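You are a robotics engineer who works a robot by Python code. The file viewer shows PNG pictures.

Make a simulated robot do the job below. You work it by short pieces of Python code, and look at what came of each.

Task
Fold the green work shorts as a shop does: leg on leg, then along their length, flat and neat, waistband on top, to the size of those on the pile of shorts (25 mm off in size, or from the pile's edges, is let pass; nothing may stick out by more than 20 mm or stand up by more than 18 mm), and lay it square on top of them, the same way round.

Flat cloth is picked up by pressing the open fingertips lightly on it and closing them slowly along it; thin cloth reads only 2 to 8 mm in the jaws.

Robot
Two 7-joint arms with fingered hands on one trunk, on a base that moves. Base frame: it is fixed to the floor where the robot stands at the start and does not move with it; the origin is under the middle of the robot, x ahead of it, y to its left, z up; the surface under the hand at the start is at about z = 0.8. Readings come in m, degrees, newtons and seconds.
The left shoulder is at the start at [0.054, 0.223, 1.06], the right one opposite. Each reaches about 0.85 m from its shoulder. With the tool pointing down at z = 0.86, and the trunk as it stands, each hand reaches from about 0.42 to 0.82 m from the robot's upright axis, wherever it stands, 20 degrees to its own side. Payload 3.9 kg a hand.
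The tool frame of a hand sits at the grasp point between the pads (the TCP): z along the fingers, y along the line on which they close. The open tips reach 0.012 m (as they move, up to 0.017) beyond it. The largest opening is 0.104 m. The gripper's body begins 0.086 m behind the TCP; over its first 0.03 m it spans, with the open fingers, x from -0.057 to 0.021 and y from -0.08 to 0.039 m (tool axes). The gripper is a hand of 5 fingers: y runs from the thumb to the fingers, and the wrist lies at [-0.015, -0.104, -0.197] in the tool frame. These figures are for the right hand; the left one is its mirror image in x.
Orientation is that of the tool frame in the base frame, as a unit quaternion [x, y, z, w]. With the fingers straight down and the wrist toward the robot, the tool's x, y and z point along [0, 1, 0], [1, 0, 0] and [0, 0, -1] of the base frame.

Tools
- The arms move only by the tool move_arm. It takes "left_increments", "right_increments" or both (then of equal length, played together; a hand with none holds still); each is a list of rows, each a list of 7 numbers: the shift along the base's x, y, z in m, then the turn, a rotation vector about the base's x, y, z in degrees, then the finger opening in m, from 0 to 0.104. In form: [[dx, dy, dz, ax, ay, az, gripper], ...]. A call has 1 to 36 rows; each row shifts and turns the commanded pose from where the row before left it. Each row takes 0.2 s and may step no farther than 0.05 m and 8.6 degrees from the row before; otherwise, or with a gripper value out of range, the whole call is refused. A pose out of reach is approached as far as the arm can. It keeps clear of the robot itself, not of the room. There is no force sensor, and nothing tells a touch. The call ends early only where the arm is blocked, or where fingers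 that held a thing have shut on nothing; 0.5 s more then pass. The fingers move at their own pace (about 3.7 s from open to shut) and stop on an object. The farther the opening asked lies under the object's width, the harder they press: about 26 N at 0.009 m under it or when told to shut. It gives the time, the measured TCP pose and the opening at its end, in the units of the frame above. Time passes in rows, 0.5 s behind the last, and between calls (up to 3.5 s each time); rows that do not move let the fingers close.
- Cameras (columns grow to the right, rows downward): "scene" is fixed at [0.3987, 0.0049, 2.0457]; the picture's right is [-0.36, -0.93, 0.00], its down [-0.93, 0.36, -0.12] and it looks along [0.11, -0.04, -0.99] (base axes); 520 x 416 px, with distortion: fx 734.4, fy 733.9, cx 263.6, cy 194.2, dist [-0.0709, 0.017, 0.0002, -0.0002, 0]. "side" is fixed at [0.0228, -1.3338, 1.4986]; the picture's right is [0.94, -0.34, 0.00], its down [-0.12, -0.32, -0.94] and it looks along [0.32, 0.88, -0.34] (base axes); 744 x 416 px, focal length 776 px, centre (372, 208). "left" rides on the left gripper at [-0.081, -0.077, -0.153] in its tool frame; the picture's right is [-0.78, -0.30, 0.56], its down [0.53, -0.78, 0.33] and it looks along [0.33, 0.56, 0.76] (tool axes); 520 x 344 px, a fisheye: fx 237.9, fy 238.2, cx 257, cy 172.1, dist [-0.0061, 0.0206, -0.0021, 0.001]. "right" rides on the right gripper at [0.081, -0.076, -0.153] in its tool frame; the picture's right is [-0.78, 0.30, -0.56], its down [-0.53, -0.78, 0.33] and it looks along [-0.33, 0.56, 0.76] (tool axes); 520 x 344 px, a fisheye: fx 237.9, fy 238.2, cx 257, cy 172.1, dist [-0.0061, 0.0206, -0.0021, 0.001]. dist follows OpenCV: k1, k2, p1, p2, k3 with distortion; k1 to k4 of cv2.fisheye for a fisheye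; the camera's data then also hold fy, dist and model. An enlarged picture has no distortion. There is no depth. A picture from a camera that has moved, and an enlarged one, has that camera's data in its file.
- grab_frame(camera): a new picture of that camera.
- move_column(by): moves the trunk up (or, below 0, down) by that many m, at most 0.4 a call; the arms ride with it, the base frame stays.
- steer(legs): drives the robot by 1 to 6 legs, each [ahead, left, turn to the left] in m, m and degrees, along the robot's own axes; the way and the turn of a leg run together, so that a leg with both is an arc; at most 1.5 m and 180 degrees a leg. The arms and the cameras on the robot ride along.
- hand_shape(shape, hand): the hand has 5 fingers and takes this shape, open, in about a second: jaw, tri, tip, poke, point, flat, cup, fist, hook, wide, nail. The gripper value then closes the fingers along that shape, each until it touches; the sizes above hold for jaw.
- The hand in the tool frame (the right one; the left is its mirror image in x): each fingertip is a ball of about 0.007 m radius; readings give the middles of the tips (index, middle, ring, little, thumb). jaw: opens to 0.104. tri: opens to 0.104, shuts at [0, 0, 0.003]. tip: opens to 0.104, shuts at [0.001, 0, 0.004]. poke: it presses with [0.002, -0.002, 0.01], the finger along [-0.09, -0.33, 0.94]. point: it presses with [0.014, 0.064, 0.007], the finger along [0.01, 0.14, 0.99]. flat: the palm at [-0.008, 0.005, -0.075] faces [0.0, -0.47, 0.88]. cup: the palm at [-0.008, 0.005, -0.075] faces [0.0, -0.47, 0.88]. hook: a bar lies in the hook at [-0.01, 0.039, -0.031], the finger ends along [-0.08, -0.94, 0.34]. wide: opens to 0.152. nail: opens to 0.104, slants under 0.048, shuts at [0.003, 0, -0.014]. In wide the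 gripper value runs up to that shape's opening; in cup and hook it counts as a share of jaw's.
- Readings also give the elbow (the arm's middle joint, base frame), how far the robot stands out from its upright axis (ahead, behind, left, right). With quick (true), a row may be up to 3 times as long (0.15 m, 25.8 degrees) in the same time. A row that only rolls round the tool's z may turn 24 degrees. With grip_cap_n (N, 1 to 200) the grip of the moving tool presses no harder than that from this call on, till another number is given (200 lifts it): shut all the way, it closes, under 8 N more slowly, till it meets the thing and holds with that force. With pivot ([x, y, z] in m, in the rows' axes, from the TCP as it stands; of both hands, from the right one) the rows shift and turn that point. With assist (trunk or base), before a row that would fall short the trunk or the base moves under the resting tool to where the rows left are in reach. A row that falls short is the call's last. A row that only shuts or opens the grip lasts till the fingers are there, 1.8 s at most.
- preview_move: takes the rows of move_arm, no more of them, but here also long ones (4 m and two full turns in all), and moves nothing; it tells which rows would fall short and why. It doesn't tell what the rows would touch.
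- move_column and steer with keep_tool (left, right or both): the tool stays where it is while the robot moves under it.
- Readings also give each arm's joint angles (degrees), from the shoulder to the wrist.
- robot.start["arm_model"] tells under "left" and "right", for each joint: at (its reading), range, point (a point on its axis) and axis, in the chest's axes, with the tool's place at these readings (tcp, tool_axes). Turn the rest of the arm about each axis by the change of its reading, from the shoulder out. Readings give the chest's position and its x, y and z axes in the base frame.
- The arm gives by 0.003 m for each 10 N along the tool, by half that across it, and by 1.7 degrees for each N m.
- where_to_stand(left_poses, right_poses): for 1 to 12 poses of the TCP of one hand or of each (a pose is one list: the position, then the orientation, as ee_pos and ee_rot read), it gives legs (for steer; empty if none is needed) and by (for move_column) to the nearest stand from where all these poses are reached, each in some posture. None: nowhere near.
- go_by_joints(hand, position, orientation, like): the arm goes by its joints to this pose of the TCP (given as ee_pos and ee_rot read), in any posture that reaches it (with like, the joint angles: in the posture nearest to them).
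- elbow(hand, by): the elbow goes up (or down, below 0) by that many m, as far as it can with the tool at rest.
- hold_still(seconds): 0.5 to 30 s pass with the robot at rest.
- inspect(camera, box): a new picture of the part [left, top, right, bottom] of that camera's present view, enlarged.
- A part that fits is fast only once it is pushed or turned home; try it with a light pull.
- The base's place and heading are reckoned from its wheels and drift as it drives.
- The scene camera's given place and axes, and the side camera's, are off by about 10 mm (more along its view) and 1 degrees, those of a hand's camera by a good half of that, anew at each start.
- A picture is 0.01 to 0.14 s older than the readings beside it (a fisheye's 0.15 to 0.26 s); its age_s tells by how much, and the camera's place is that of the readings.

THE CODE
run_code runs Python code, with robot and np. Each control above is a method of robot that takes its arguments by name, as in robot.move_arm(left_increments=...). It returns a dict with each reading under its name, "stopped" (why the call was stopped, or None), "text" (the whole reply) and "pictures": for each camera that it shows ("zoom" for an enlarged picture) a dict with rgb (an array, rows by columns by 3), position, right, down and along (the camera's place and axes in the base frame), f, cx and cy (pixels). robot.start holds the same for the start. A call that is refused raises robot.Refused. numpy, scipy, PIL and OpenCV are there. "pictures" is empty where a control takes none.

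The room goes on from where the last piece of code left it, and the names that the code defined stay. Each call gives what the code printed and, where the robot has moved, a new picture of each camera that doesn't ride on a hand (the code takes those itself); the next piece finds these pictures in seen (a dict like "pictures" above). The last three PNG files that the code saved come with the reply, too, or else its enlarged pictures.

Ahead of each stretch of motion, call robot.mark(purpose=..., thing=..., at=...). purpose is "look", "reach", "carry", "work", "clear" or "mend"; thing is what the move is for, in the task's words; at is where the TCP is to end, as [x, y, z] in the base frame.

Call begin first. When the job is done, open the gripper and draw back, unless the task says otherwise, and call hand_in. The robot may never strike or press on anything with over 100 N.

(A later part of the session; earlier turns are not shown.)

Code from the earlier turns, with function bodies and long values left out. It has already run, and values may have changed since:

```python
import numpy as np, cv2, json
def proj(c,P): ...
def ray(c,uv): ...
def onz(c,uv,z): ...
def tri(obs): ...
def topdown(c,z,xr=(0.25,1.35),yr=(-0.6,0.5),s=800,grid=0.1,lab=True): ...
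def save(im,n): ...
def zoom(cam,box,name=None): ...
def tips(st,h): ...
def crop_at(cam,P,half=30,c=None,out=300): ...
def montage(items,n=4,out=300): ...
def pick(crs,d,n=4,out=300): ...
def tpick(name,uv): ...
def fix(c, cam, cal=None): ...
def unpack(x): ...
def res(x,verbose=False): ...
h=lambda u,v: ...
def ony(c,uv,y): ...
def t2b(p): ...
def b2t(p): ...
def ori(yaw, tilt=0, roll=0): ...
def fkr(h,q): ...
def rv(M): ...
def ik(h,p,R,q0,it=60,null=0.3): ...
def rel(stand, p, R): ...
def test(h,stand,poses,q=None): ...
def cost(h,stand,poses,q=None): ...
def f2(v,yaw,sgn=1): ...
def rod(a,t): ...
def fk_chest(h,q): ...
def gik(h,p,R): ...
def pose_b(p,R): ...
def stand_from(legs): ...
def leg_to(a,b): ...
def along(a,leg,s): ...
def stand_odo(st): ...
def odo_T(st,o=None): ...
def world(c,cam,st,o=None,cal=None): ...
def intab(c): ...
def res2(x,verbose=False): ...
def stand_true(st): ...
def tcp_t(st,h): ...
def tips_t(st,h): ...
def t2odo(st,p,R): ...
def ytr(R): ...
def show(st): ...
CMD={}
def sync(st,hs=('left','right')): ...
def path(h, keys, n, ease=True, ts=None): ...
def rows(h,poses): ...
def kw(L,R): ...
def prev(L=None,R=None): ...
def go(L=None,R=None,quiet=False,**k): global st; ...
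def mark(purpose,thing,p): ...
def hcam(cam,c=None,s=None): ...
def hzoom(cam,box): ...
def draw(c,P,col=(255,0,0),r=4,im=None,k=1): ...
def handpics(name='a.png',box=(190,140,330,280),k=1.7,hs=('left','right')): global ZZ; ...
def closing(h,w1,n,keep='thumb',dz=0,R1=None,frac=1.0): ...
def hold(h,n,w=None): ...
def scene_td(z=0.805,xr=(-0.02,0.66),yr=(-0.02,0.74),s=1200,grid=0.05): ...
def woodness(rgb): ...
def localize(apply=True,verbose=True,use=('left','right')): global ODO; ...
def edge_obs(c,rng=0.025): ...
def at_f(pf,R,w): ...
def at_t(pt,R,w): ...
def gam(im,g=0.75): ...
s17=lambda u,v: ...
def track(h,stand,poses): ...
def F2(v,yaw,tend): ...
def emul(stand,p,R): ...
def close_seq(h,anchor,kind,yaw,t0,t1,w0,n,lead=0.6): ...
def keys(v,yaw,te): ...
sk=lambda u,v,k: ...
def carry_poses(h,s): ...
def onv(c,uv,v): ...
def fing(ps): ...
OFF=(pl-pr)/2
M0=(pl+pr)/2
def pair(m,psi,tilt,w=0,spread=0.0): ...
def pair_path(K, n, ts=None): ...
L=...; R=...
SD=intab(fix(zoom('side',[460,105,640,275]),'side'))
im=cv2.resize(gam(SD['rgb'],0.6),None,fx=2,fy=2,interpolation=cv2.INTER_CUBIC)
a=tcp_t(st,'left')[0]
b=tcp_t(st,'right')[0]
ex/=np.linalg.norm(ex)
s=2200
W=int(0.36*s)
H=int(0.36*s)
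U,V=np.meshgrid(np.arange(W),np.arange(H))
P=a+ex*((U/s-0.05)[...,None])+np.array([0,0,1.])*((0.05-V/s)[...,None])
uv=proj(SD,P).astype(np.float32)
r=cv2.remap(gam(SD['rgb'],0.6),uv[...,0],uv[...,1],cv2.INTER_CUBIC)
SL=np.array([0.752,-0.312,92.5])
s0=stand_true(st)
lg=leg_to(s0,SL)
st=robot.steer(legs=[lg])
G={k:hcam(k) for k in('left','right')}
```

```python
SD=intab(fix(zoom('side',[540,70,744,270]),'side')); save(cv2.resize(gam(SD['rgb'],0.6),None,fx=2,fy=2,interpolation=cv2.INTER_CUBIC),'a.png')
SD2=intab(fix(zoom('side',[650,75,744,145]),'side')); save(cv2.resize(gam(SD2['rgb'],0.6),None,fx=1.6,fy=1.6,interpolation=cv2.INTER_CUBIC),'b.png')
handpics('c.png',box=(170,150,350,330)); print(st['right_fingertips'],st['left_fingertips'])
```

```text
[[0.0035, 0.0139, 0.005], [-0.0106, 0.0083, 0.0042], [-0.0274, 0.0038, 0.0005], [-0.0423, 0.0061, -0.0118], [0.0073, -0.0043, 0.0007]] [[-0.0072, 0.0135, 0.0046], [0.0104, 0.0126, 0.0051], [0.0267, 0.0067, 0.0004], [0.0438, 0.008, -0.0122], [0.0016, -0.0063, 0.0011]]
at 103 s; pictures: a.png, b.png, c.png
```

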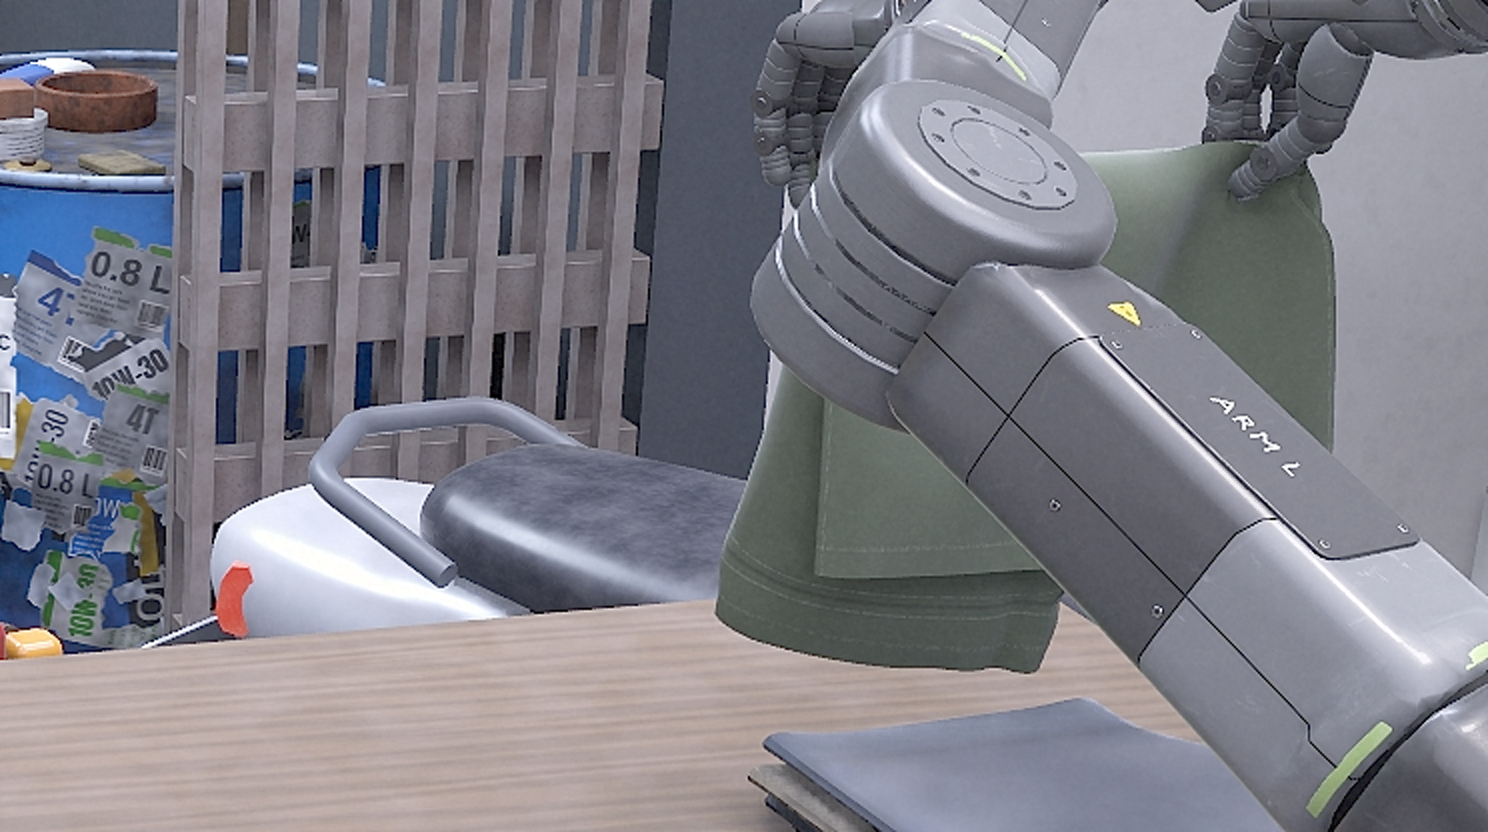

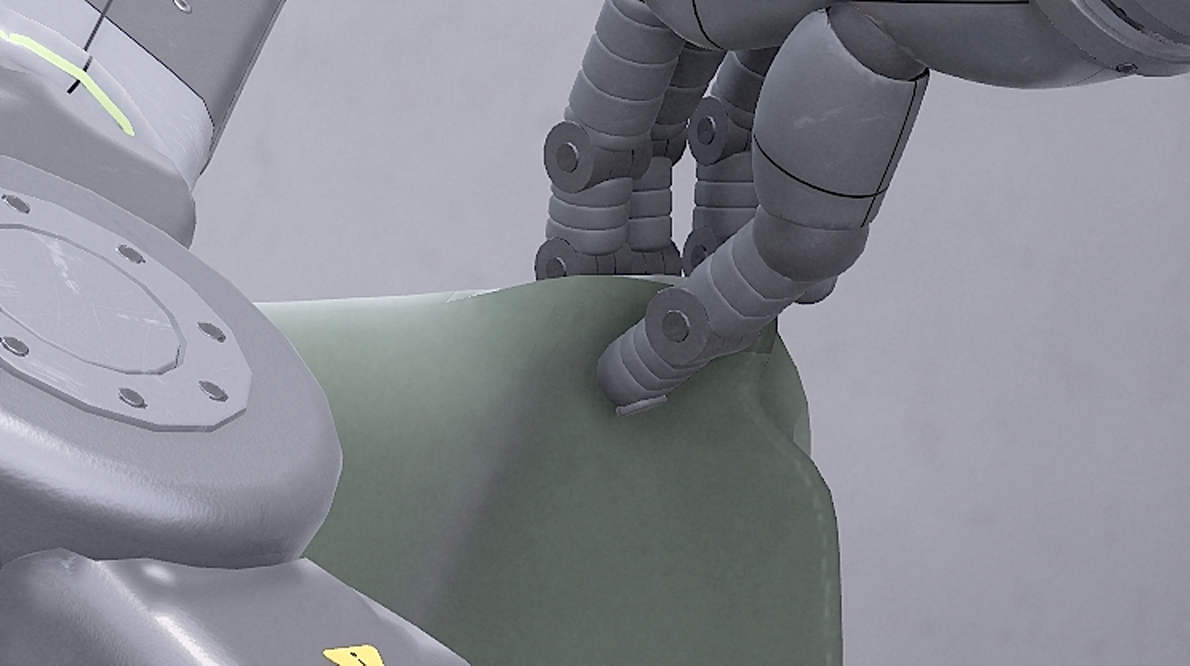

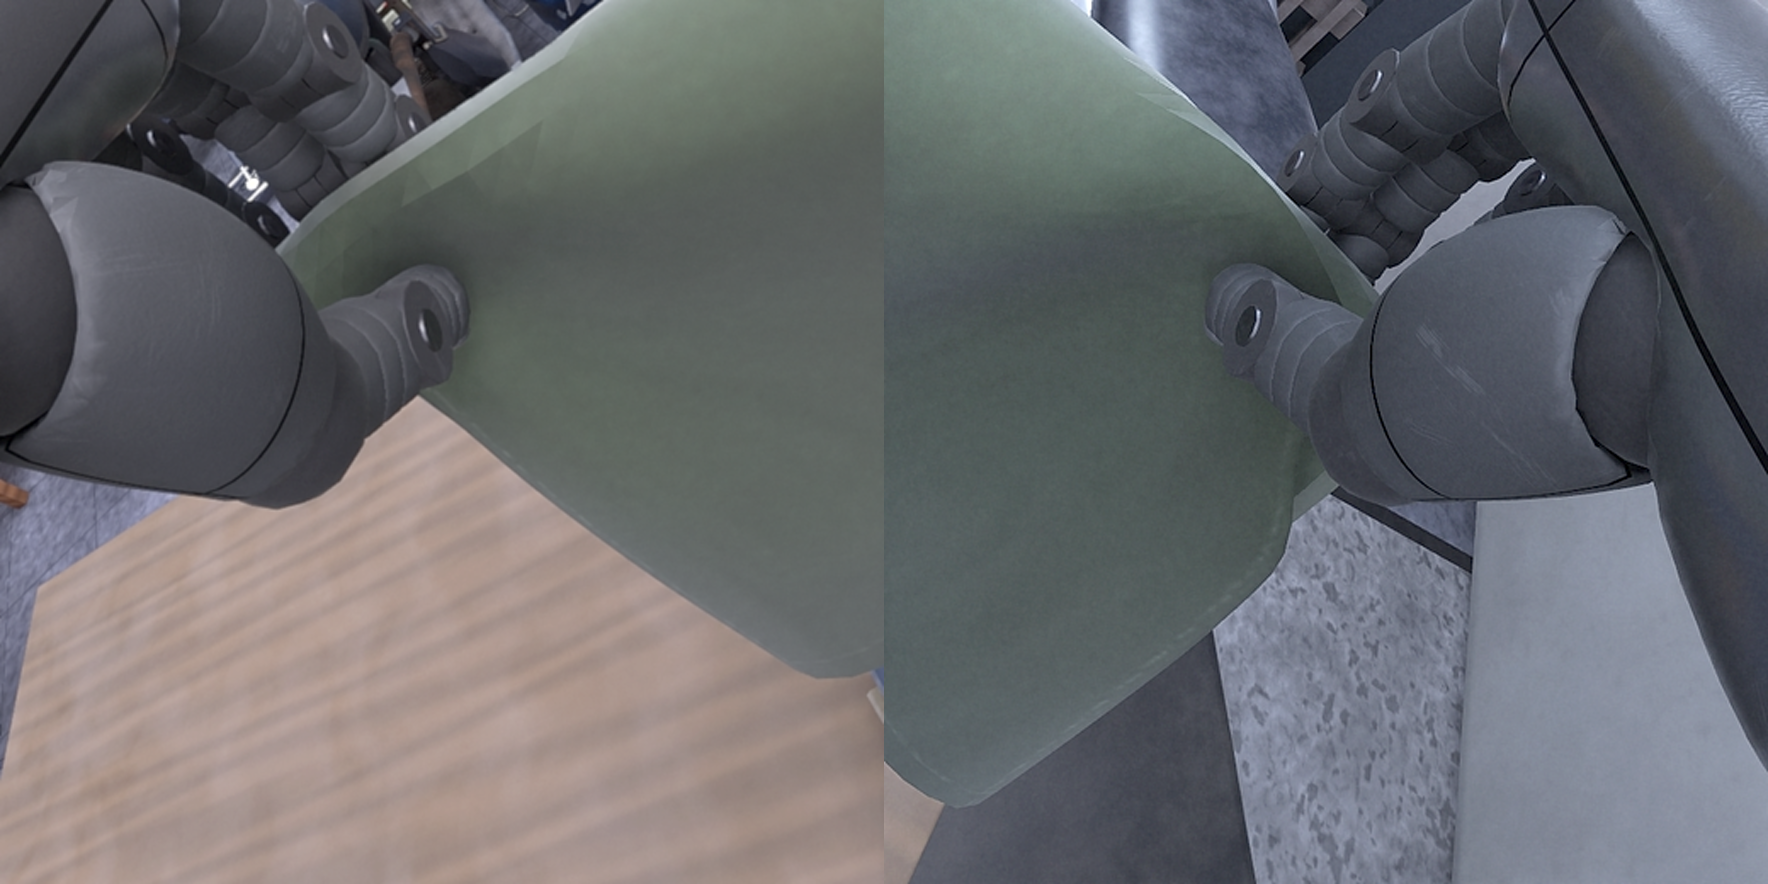

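```python
print('waist centre corner',onv(SD,sk(716,612,2),0.40).round(3),onv(SD,sk(716,612,2),0.42).round(3),'outer',onv(SD,sk(1035,668,2),0.40).round(3),'leg inner',onv(SD,sk(815,576,2),0.39).round(3))
pl,pr=CMD['left'][0],CMD['right'][0]; M1=(pl+pr)/2; d=pl-pr; psi1=np.degrees(np.arctan2(d[1],d[0])-np.arctan2(OFF[1],OFF[0])); print(M1,psi1)
K=[(M1,psi1,20),((0.736,0.445,1.092),92.7,22),((0.737,0.452,1.058),92.7,24),((0.740,0.385,1.01),92.7,26),((0.745,0.29,0.945),92.7,29),((0.7495,0.205,0.888),92.7,32)]
L,R=pair_path(K,26)
if prev(L,R):
    go(L,R)
    G={k:hcam(k) for k in('left','right')}
    save(np.hstack([cv2.resize(gam(G[k]['rgb']),None,fx=1.7,fy=1.7) for k in G]),'a.png')
    SD=intab(fix(zoom('side',[540,190,744,330]),'side')); save(cv2.resize(gam(SD['rgb'],0.7),None,fx=2,fy=2,interpolation=cv2.INTER_CUBIC),'b.png')
    save(np.hstack([topdown(G[k],0.85,(0.55,0.96),(0.08,0.5),2000,0.02) for k in G]),'c.png')
```

```text
waist centre corner [0.555 0.4   0.923] [0.566 0.42  0.915] outer [0.735 0.4   0.877] leg inner [0.602 0.39  0.942]
[0.73064595 0.40197139 1.1252    ] 92.55423487797773
left_increments max step 0.022 m 1.0 deg
right_increments max step 0.022 m 1.0 deg
every row is in reach
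t 108.3 stopped None stand [ 0.755 -0.325 91.759] chest z 1.0665
  left [0.6452 0.2053 0.8881] [86.5 32.  -0. ] w 0.0078 q [110.7, 37.3, -115.9, 128.8, 13.9, -78.4, 107.7]
     tips [[0.6532, 0.2187, 0.8914], [0.6356, 0.2193, 0.8905], [0.6189, 0.2128, 0.8913], [0.6015, 0.2083, 0.9027], [0.6433, 0.2007, 0.8838]]
  right [0.857  0.2041 0.8884] [98.6 32.   0.2] w 0.0046 q [106.3, 46.4, -111.6, 132.0, 10.7, -74.0, 100.9]
     tips [[0.8514, 0.2178, 0.8915], [0.8661, 0.2148, 0.8892], [0.8836, 0.2117, 0.8899], [0.899, 0.2094, 0.9015], [0.8503, 0.1997, 0.8855]]
at 108 s; pictures: scene, side, a.png, b.png, c.png
```

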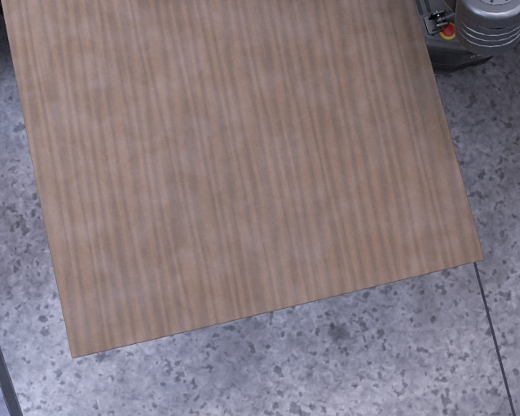

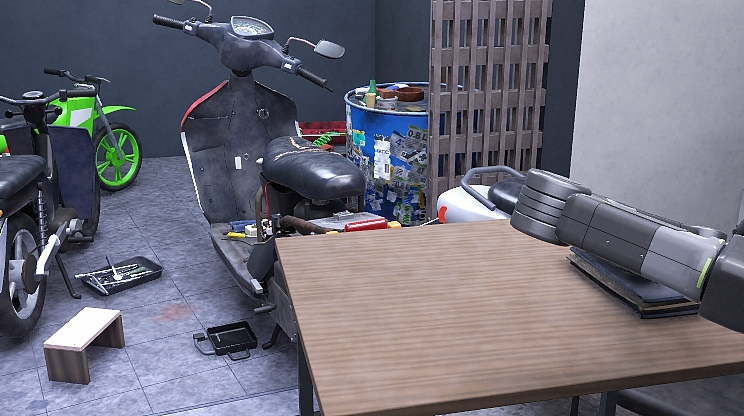

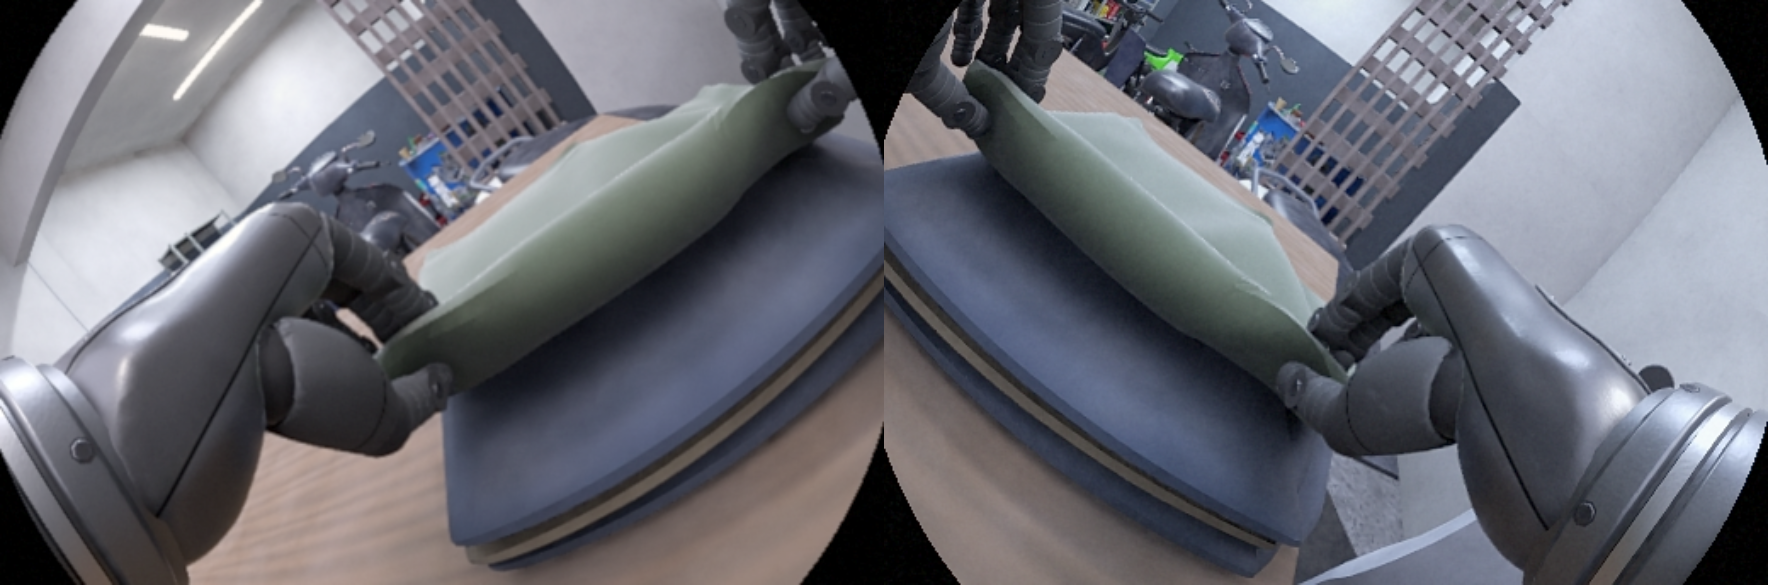

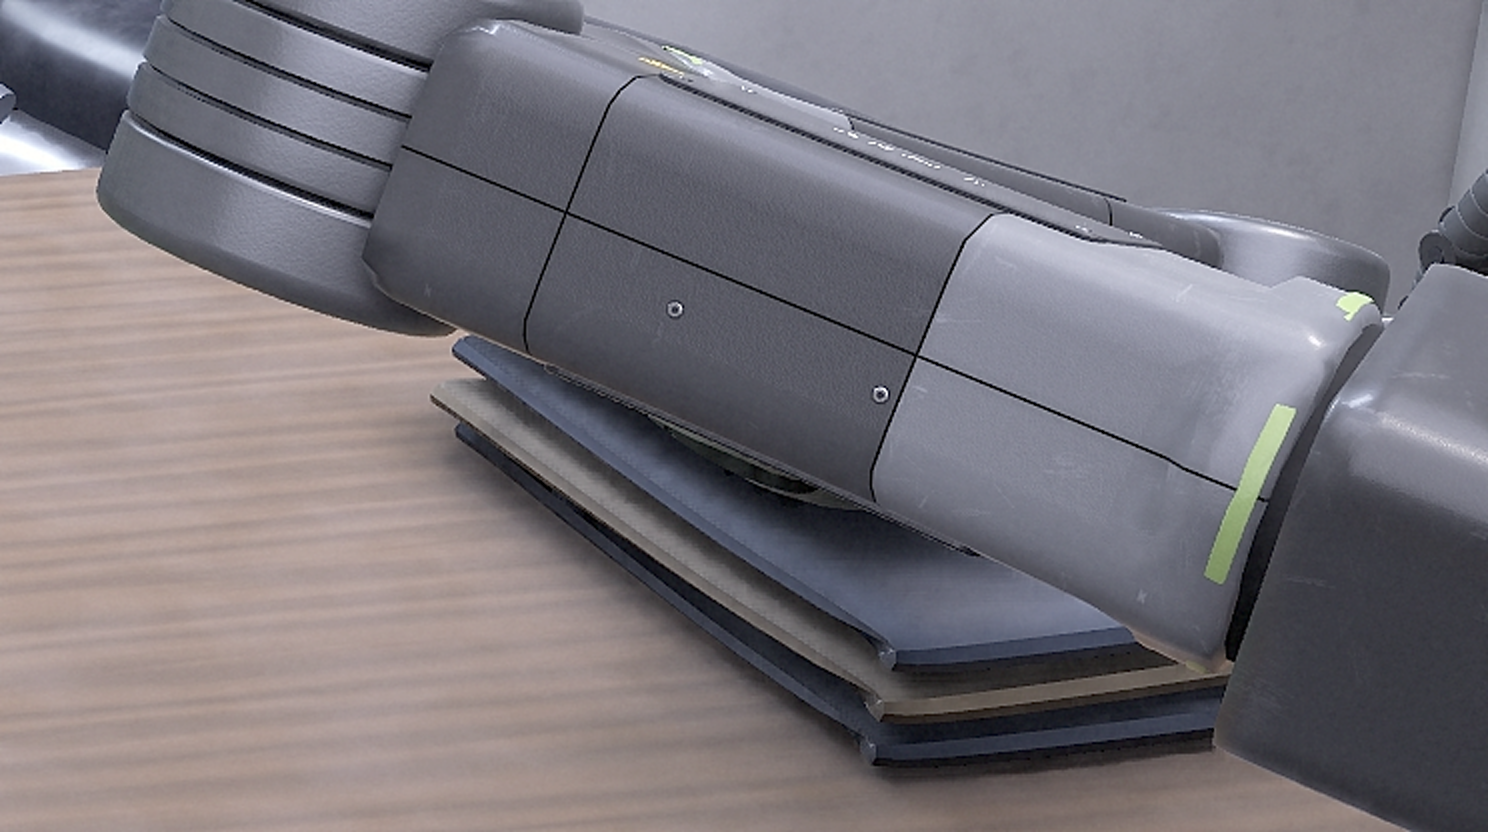

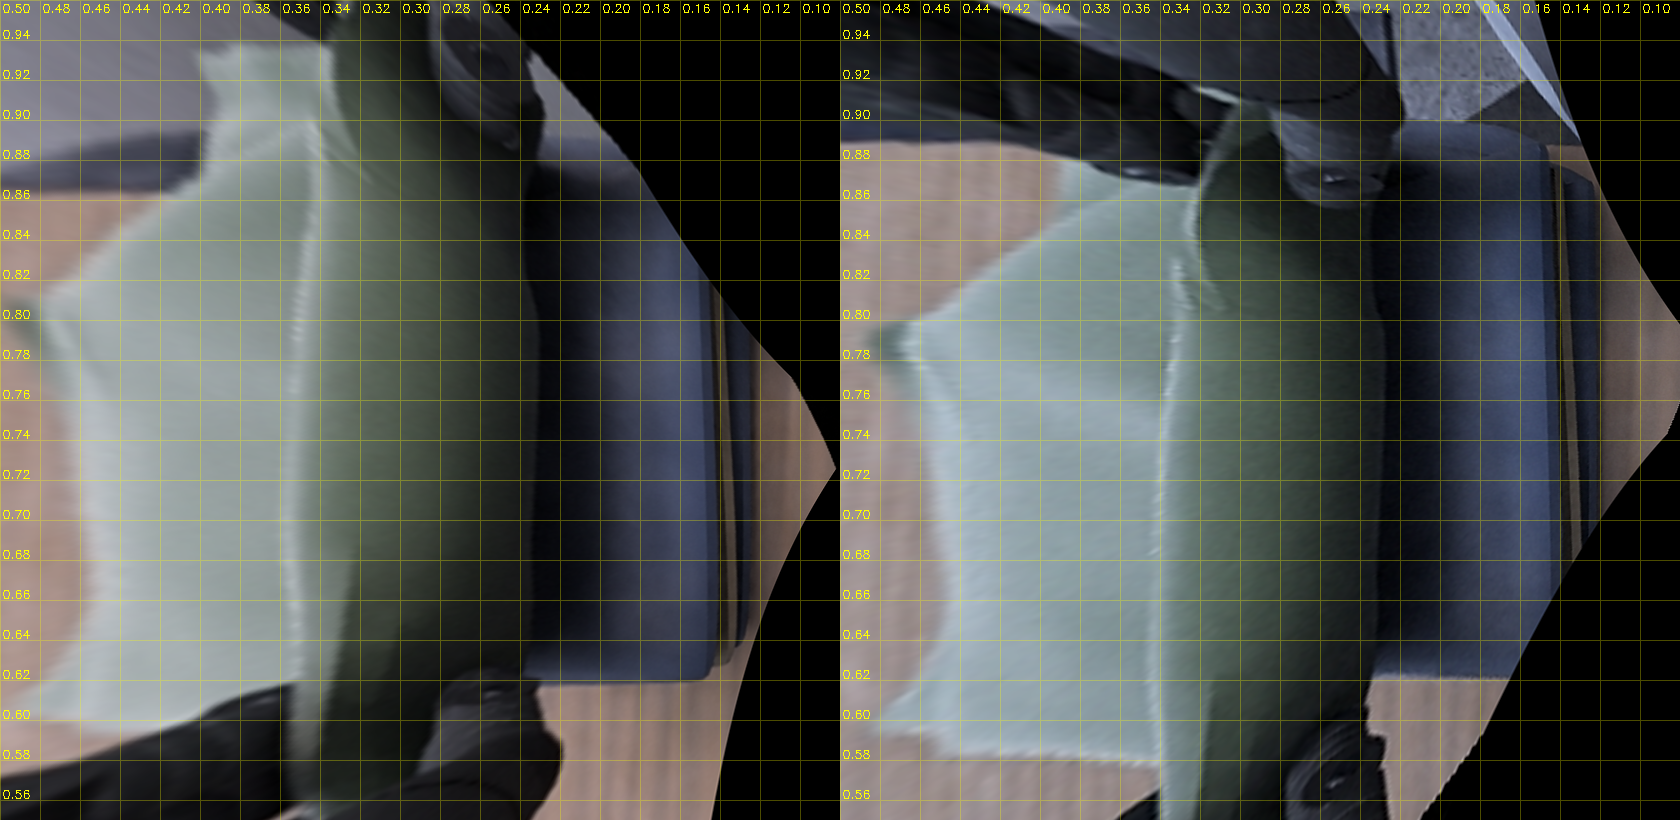

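```python
A=hzoom('left',[235,35,455,175]); B=hzoom('right',[110,45,290,200])
save(np.hstack([cv2.resize(gam(z['rgb'],0.9),None,fx=1.7,fy=1.7,interpolation=cv2.INTER_CUBIC) for z in (A,B)]),'a.png')
```

```text
at 108 s; pictures: a.png
```

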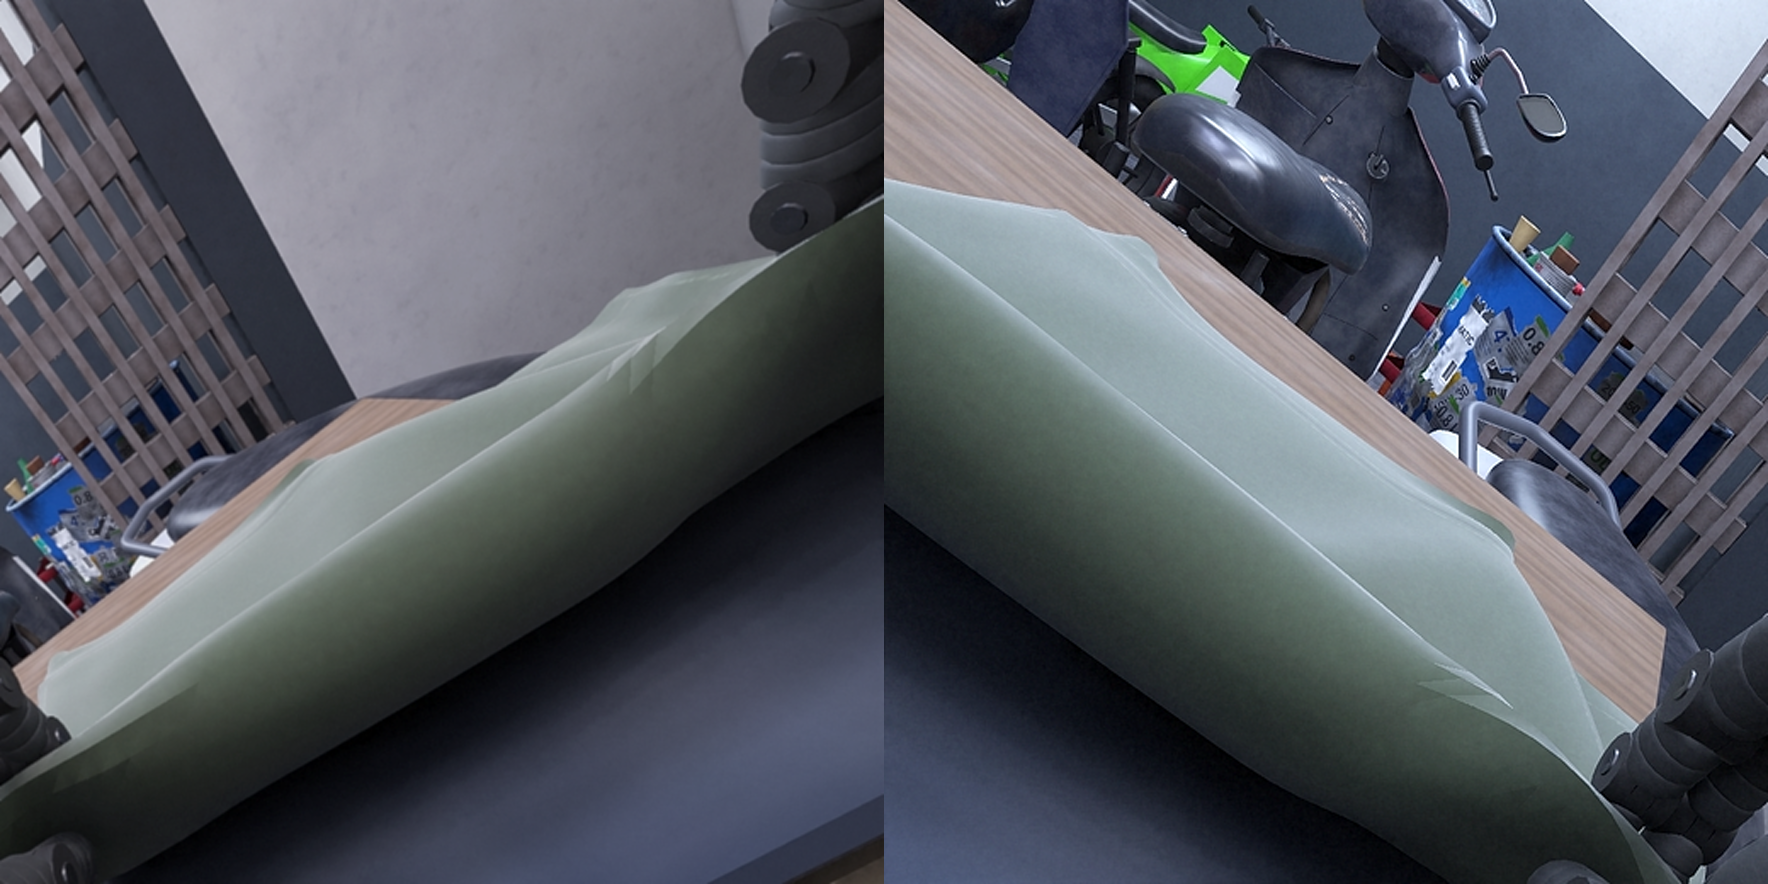

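```python
for n,a_,b_ in (('centre corner',(53,653),(1140-884,238)),('outer corner',(303,461),(1508-884,528)),('outer junction',(335,453),(1513-884,555)),('centre ridge',(40,690),(1062-884,210))):
    p,e=tri([(A,sk(*a_,1.7)),(B,sk(*b_,1.7))]); print(n,p.round(4),np.round(e,4))
print('leg corner',onz(A,sk(628,290,1.7),0.865).round(3), 'table FL',tri([(A,sk(359,399,1.7)),(B,sk(1665-884,627,1.7))]))
```

```text
centre corner [0.6229 0.4274 0.8678] [0.001 0.001]
outer corner [0.7951 0.4341 0.8663] [0.0004 0.0004]
outer junction [0.8034 0.4079 0.8671] [0.0006 0.0006]
centre ridge [0.6094 0.4009 0.8646] [0.0007 0.0007]
leg corner [0.905 0.356 0.865] table FL (array([0.92598098, 0.71928282, 0.79577532]), [0.0014419851784839123, 0.0014419851784838002])
at 108 s; pictures: none, as the robot has not moved
```

```python
L,R=pair_path([K[-1],((0.751,0.176,0.877),92.7,33)],5)
if prev(L,R):
    go(L,R)
    mark('clear','folded green work shorts',(0.64,0.14,0.98))
    def rel_keys(h,du):
        p=CMD[h][0]; yw=ytr(CMD[h][1])[0]; u=p[0]
        return [at_t((u,0.151,0.869),ori(yw,26),0.025),at_t((u+du*0.1,0.114,0.873),ori(yw,18),0.035),at_f((u+du*0.5,0.15,0.925),ori(yw,7),0.05),at_f((u+du,0.175,0.985),ori(yw,0),0.06)]
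    L=path('left',rel_keys('left',-0.03),15,ease=False,ts=[0,0.3,0.55,0.78,1]); R=path('right',rel_keys('right',0.02),15,ease=False,ts=[0,0.3,0.55,0.78,1])
    if prev(L,R):
        go(L,R)
        G={k:hcam(k) for k in('left','right')}
        save(np.hstack([cv2.resize(gam(G[k]['rgb']),None,fx=1.7,fy=1.7) for k in G]),'a.png')
        SD=intab(fix(zoom('side',[540,190,744,330]),'side')); save(cv2.resize(gam(SD['rgb'],0.7),None,fx=2,fy=2,interpolation=cv2.INTER_CUBIC),'b.png')
        save(np.hstack([topdown(G[k],0.858,(0.55,0.96),(0.08,0.5),2000,0.02) for k in G]),'c.png')
```

```text
left_increments max step 0.008 m 0.3 deg
right_increments max step 0.008 m 0.3 deg
every row is in reach
t 109.8 stopped None stand [ 0.755 -0.325 91.759] chest z 1.0641
  left [0.6465 0.1764 0.8773] [86.3 32.9  0.3] w 0.0078 q [109.8, 36.5, -118.0, 134.2, 10.4, -84.8, 110.7]
     tips [[0.6546, 0.1898, 0.8807], [0.637, 0.1904, 0.8799], [0.6203, 0.1839, 0.8807], [0.6029, 0.1792, 0.8921], [0.6446, 0.1719, 0.873]]
  right [0.8581 0.1748 0.8772] [98.8 32.8  0.4] w 0.0046 q [105.3, 46.9, -114.2, 137.6, 6.2, -79.0, 103.8]
     tips [[0.8524, 0.1884, 0.8805], [0.8671, 0.1856, 0.8781], [0.8846, 0.1825, 0.8787], [0.9001, 0.1801, 0.8902], [0.8513, 0.1704, 0.8743]]
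left_increments max step 0.025 m 3.2 deg
right_increments max step 0.025 m 3.2 deg
every row is in reach
t 113.6 stopped None stand [ 0.755 -0.325 91.759] chest z 1.0651
  left [0.614  0.1363 0.9893] [86.5  0.1  0.1] w 0.06 q [131.4, 44.1, -101.3, 122.2, 79.9, -76.7, 75.2]
     tips [[0.6225, 0.1734, 0.986], [0.6053, 0.1739, 0.986], [0.5884, 0.1765, 0.9891], [0.5744, 0.1775, 1.0015], [0.6107, 0.0985, 0.9865]]
  right [0.8837 0.1369 0.9892] [98.5 -0.1  0.2] w 0.0597 q [129.5, 49.1, -98.7, 124.2, 80.0, -77.2, 70.7]
     tips [[0.8724, 0.1729, 0.9856], [0.8884, 0.1759, 0.9848], [0.9044, 0.1791, 0.989], [0.9209, 0.1828, 1.0006], [0.8893, 0.0982, 0.9865]]
at 114 s; pictures: scene, side, a.png, b.png, c.png
```

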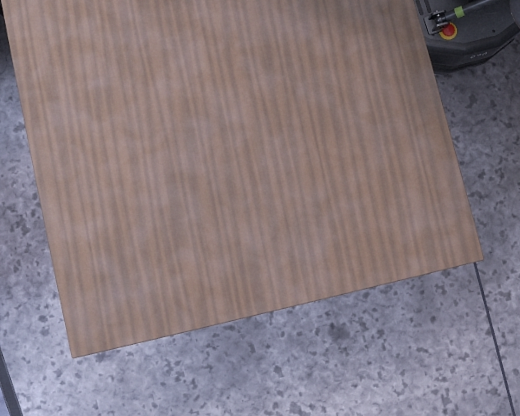

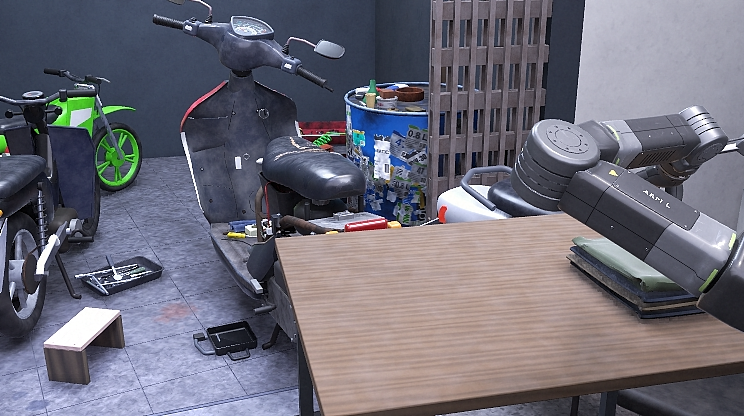

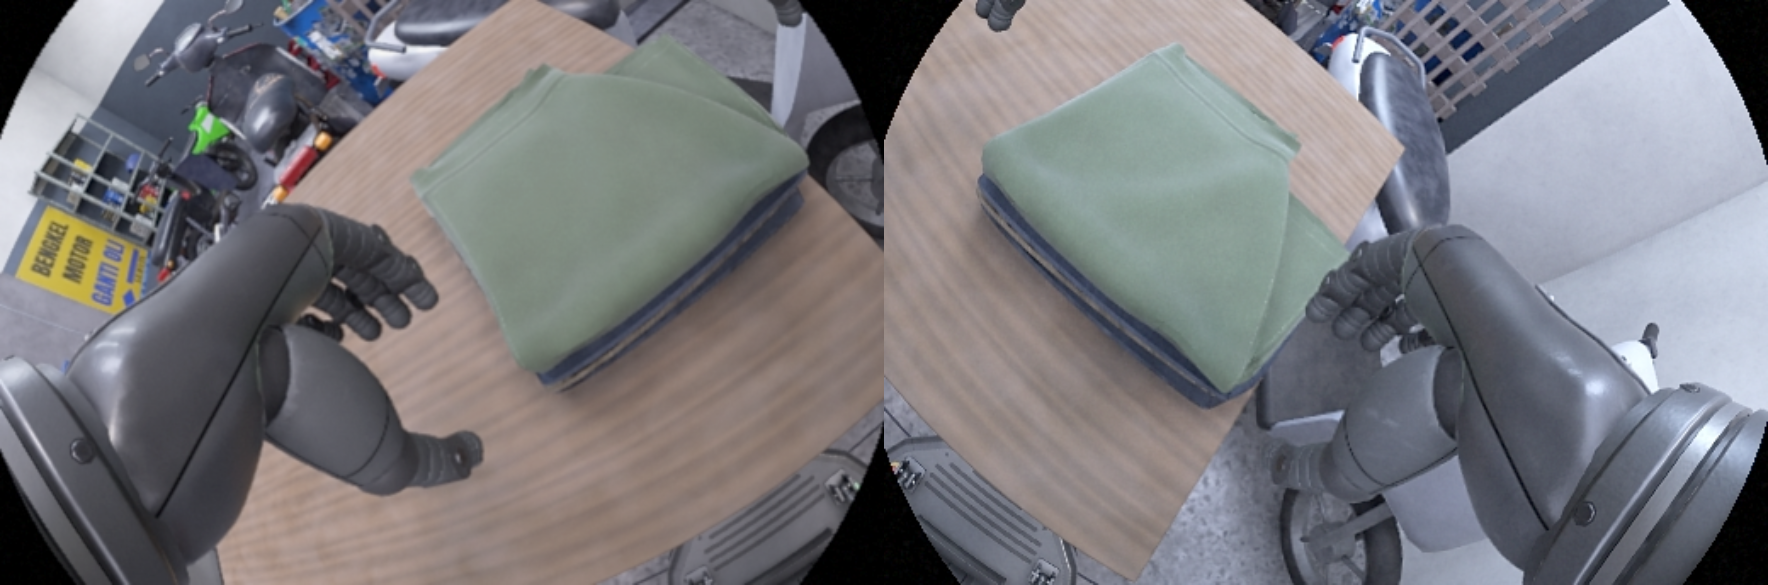

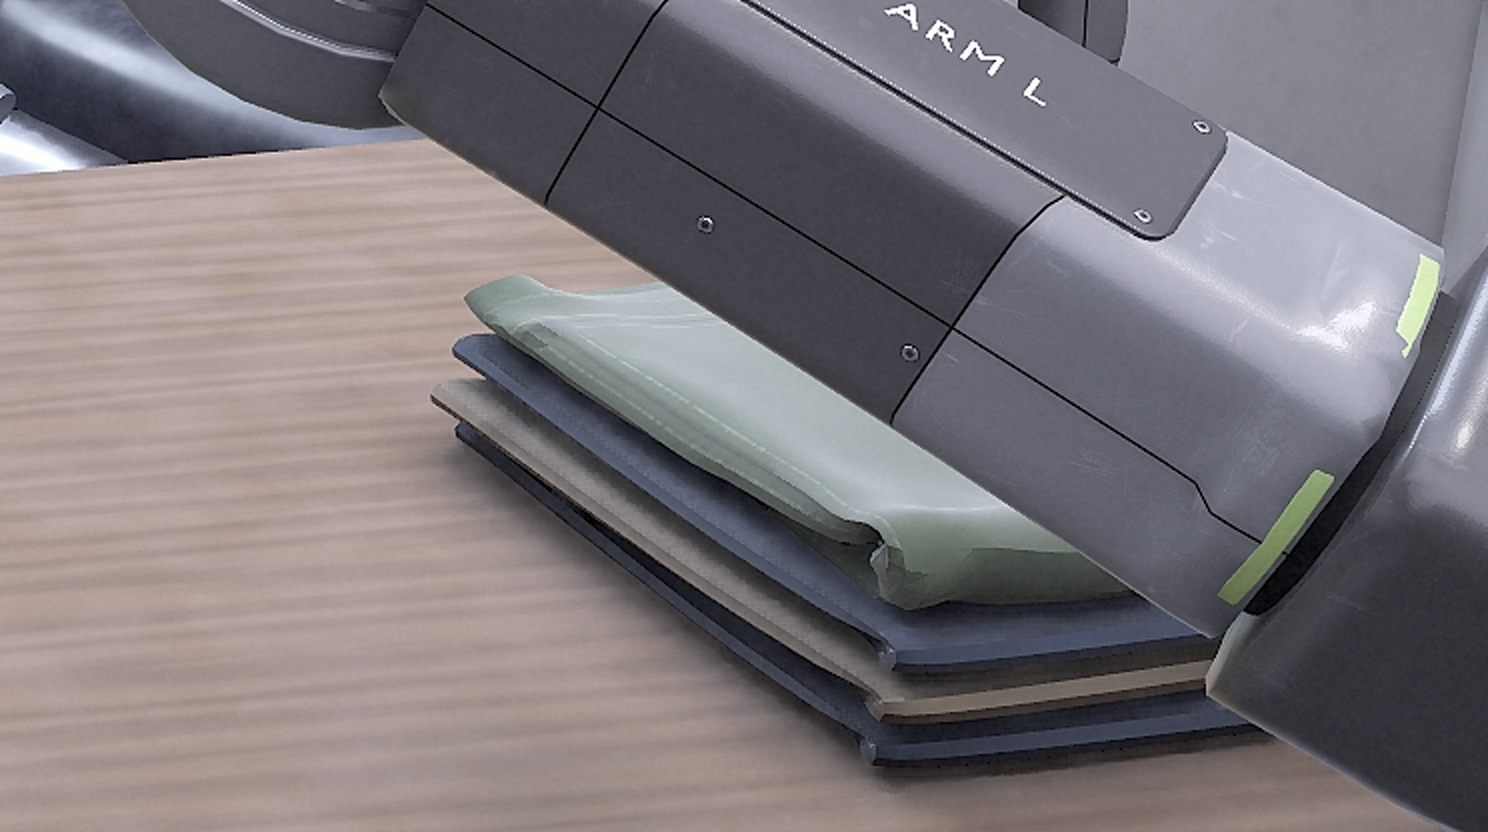

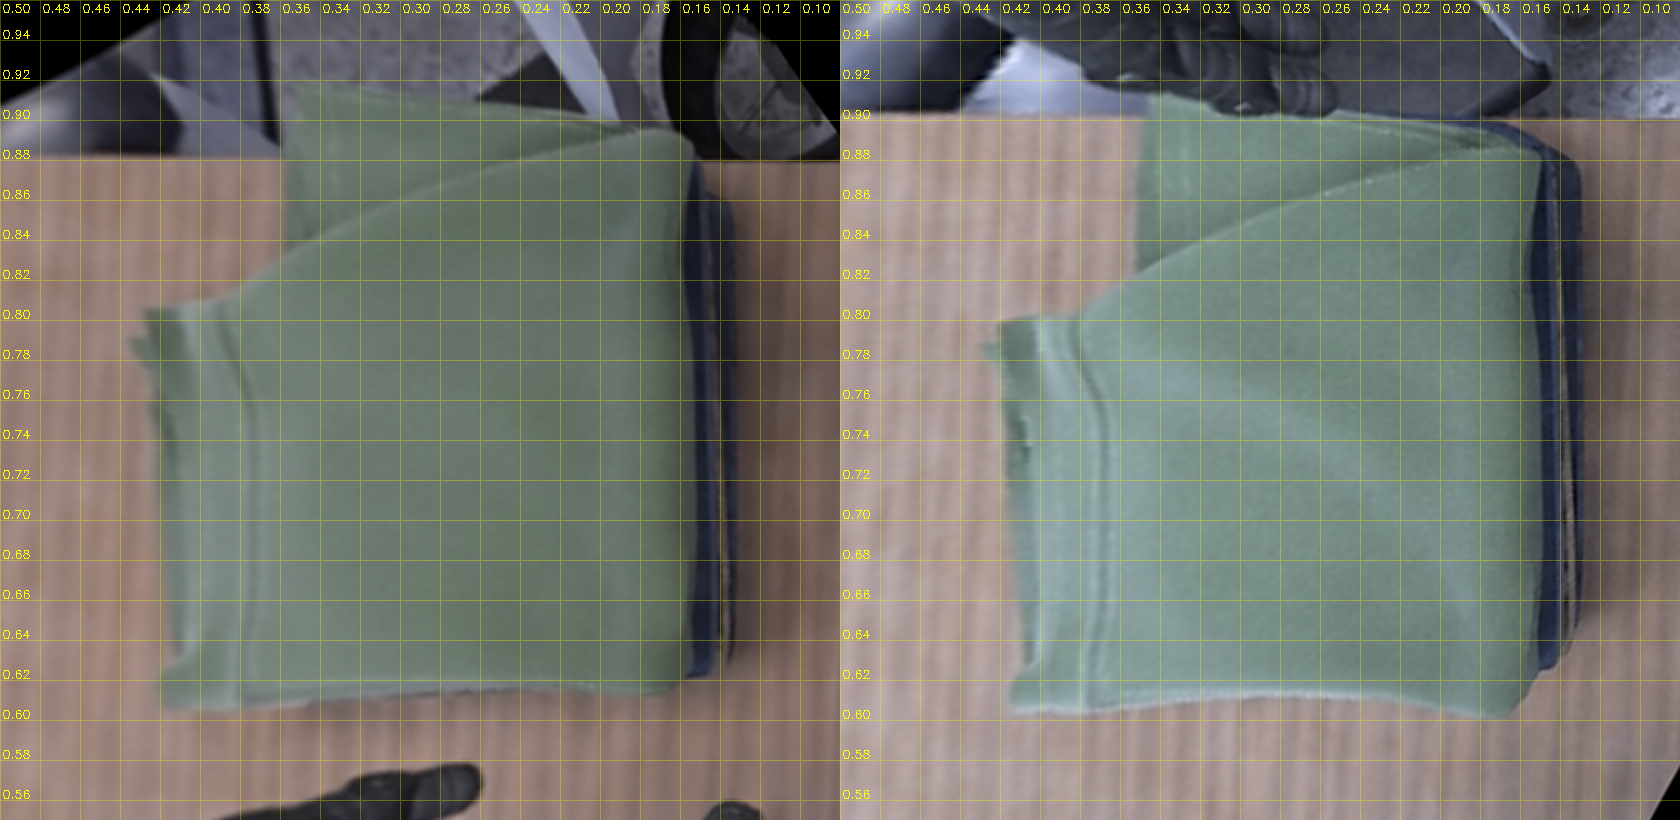

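```python
A=hzoom('left',[225,10,485,240]); B=hzoom('right',[45,15,285,245])
save(np.hstack([cv2.resize(gam(z['rgb'],0.9),None,fx=1.7,fy=1.7,interpolation=cv2.INTER_CUBIC) for z in (A,B)]),'a.png')
SD=intab(fix(zoom('side',[560,225,700,310]),'side')); save(cv2.resize(gam(SD['rgb'],0.7),None,fx=2,fy=2,interpolation=cv2.INTER_CUBIC),'b.png')
A2=hzoom('left',[280,150,370,240]); B2=hzoom('right',[45,60,125,140])
save(np.hstack([cv2.resize(gam(z['rgb'],0.8),None,fx=1.7,fy=1.7,interpolation=cv2.INTER_CUBIC) for z in (A2,B2)]),'c.png')
```

```text
at 114 s; pictures: a.png, b.png, c.png
```

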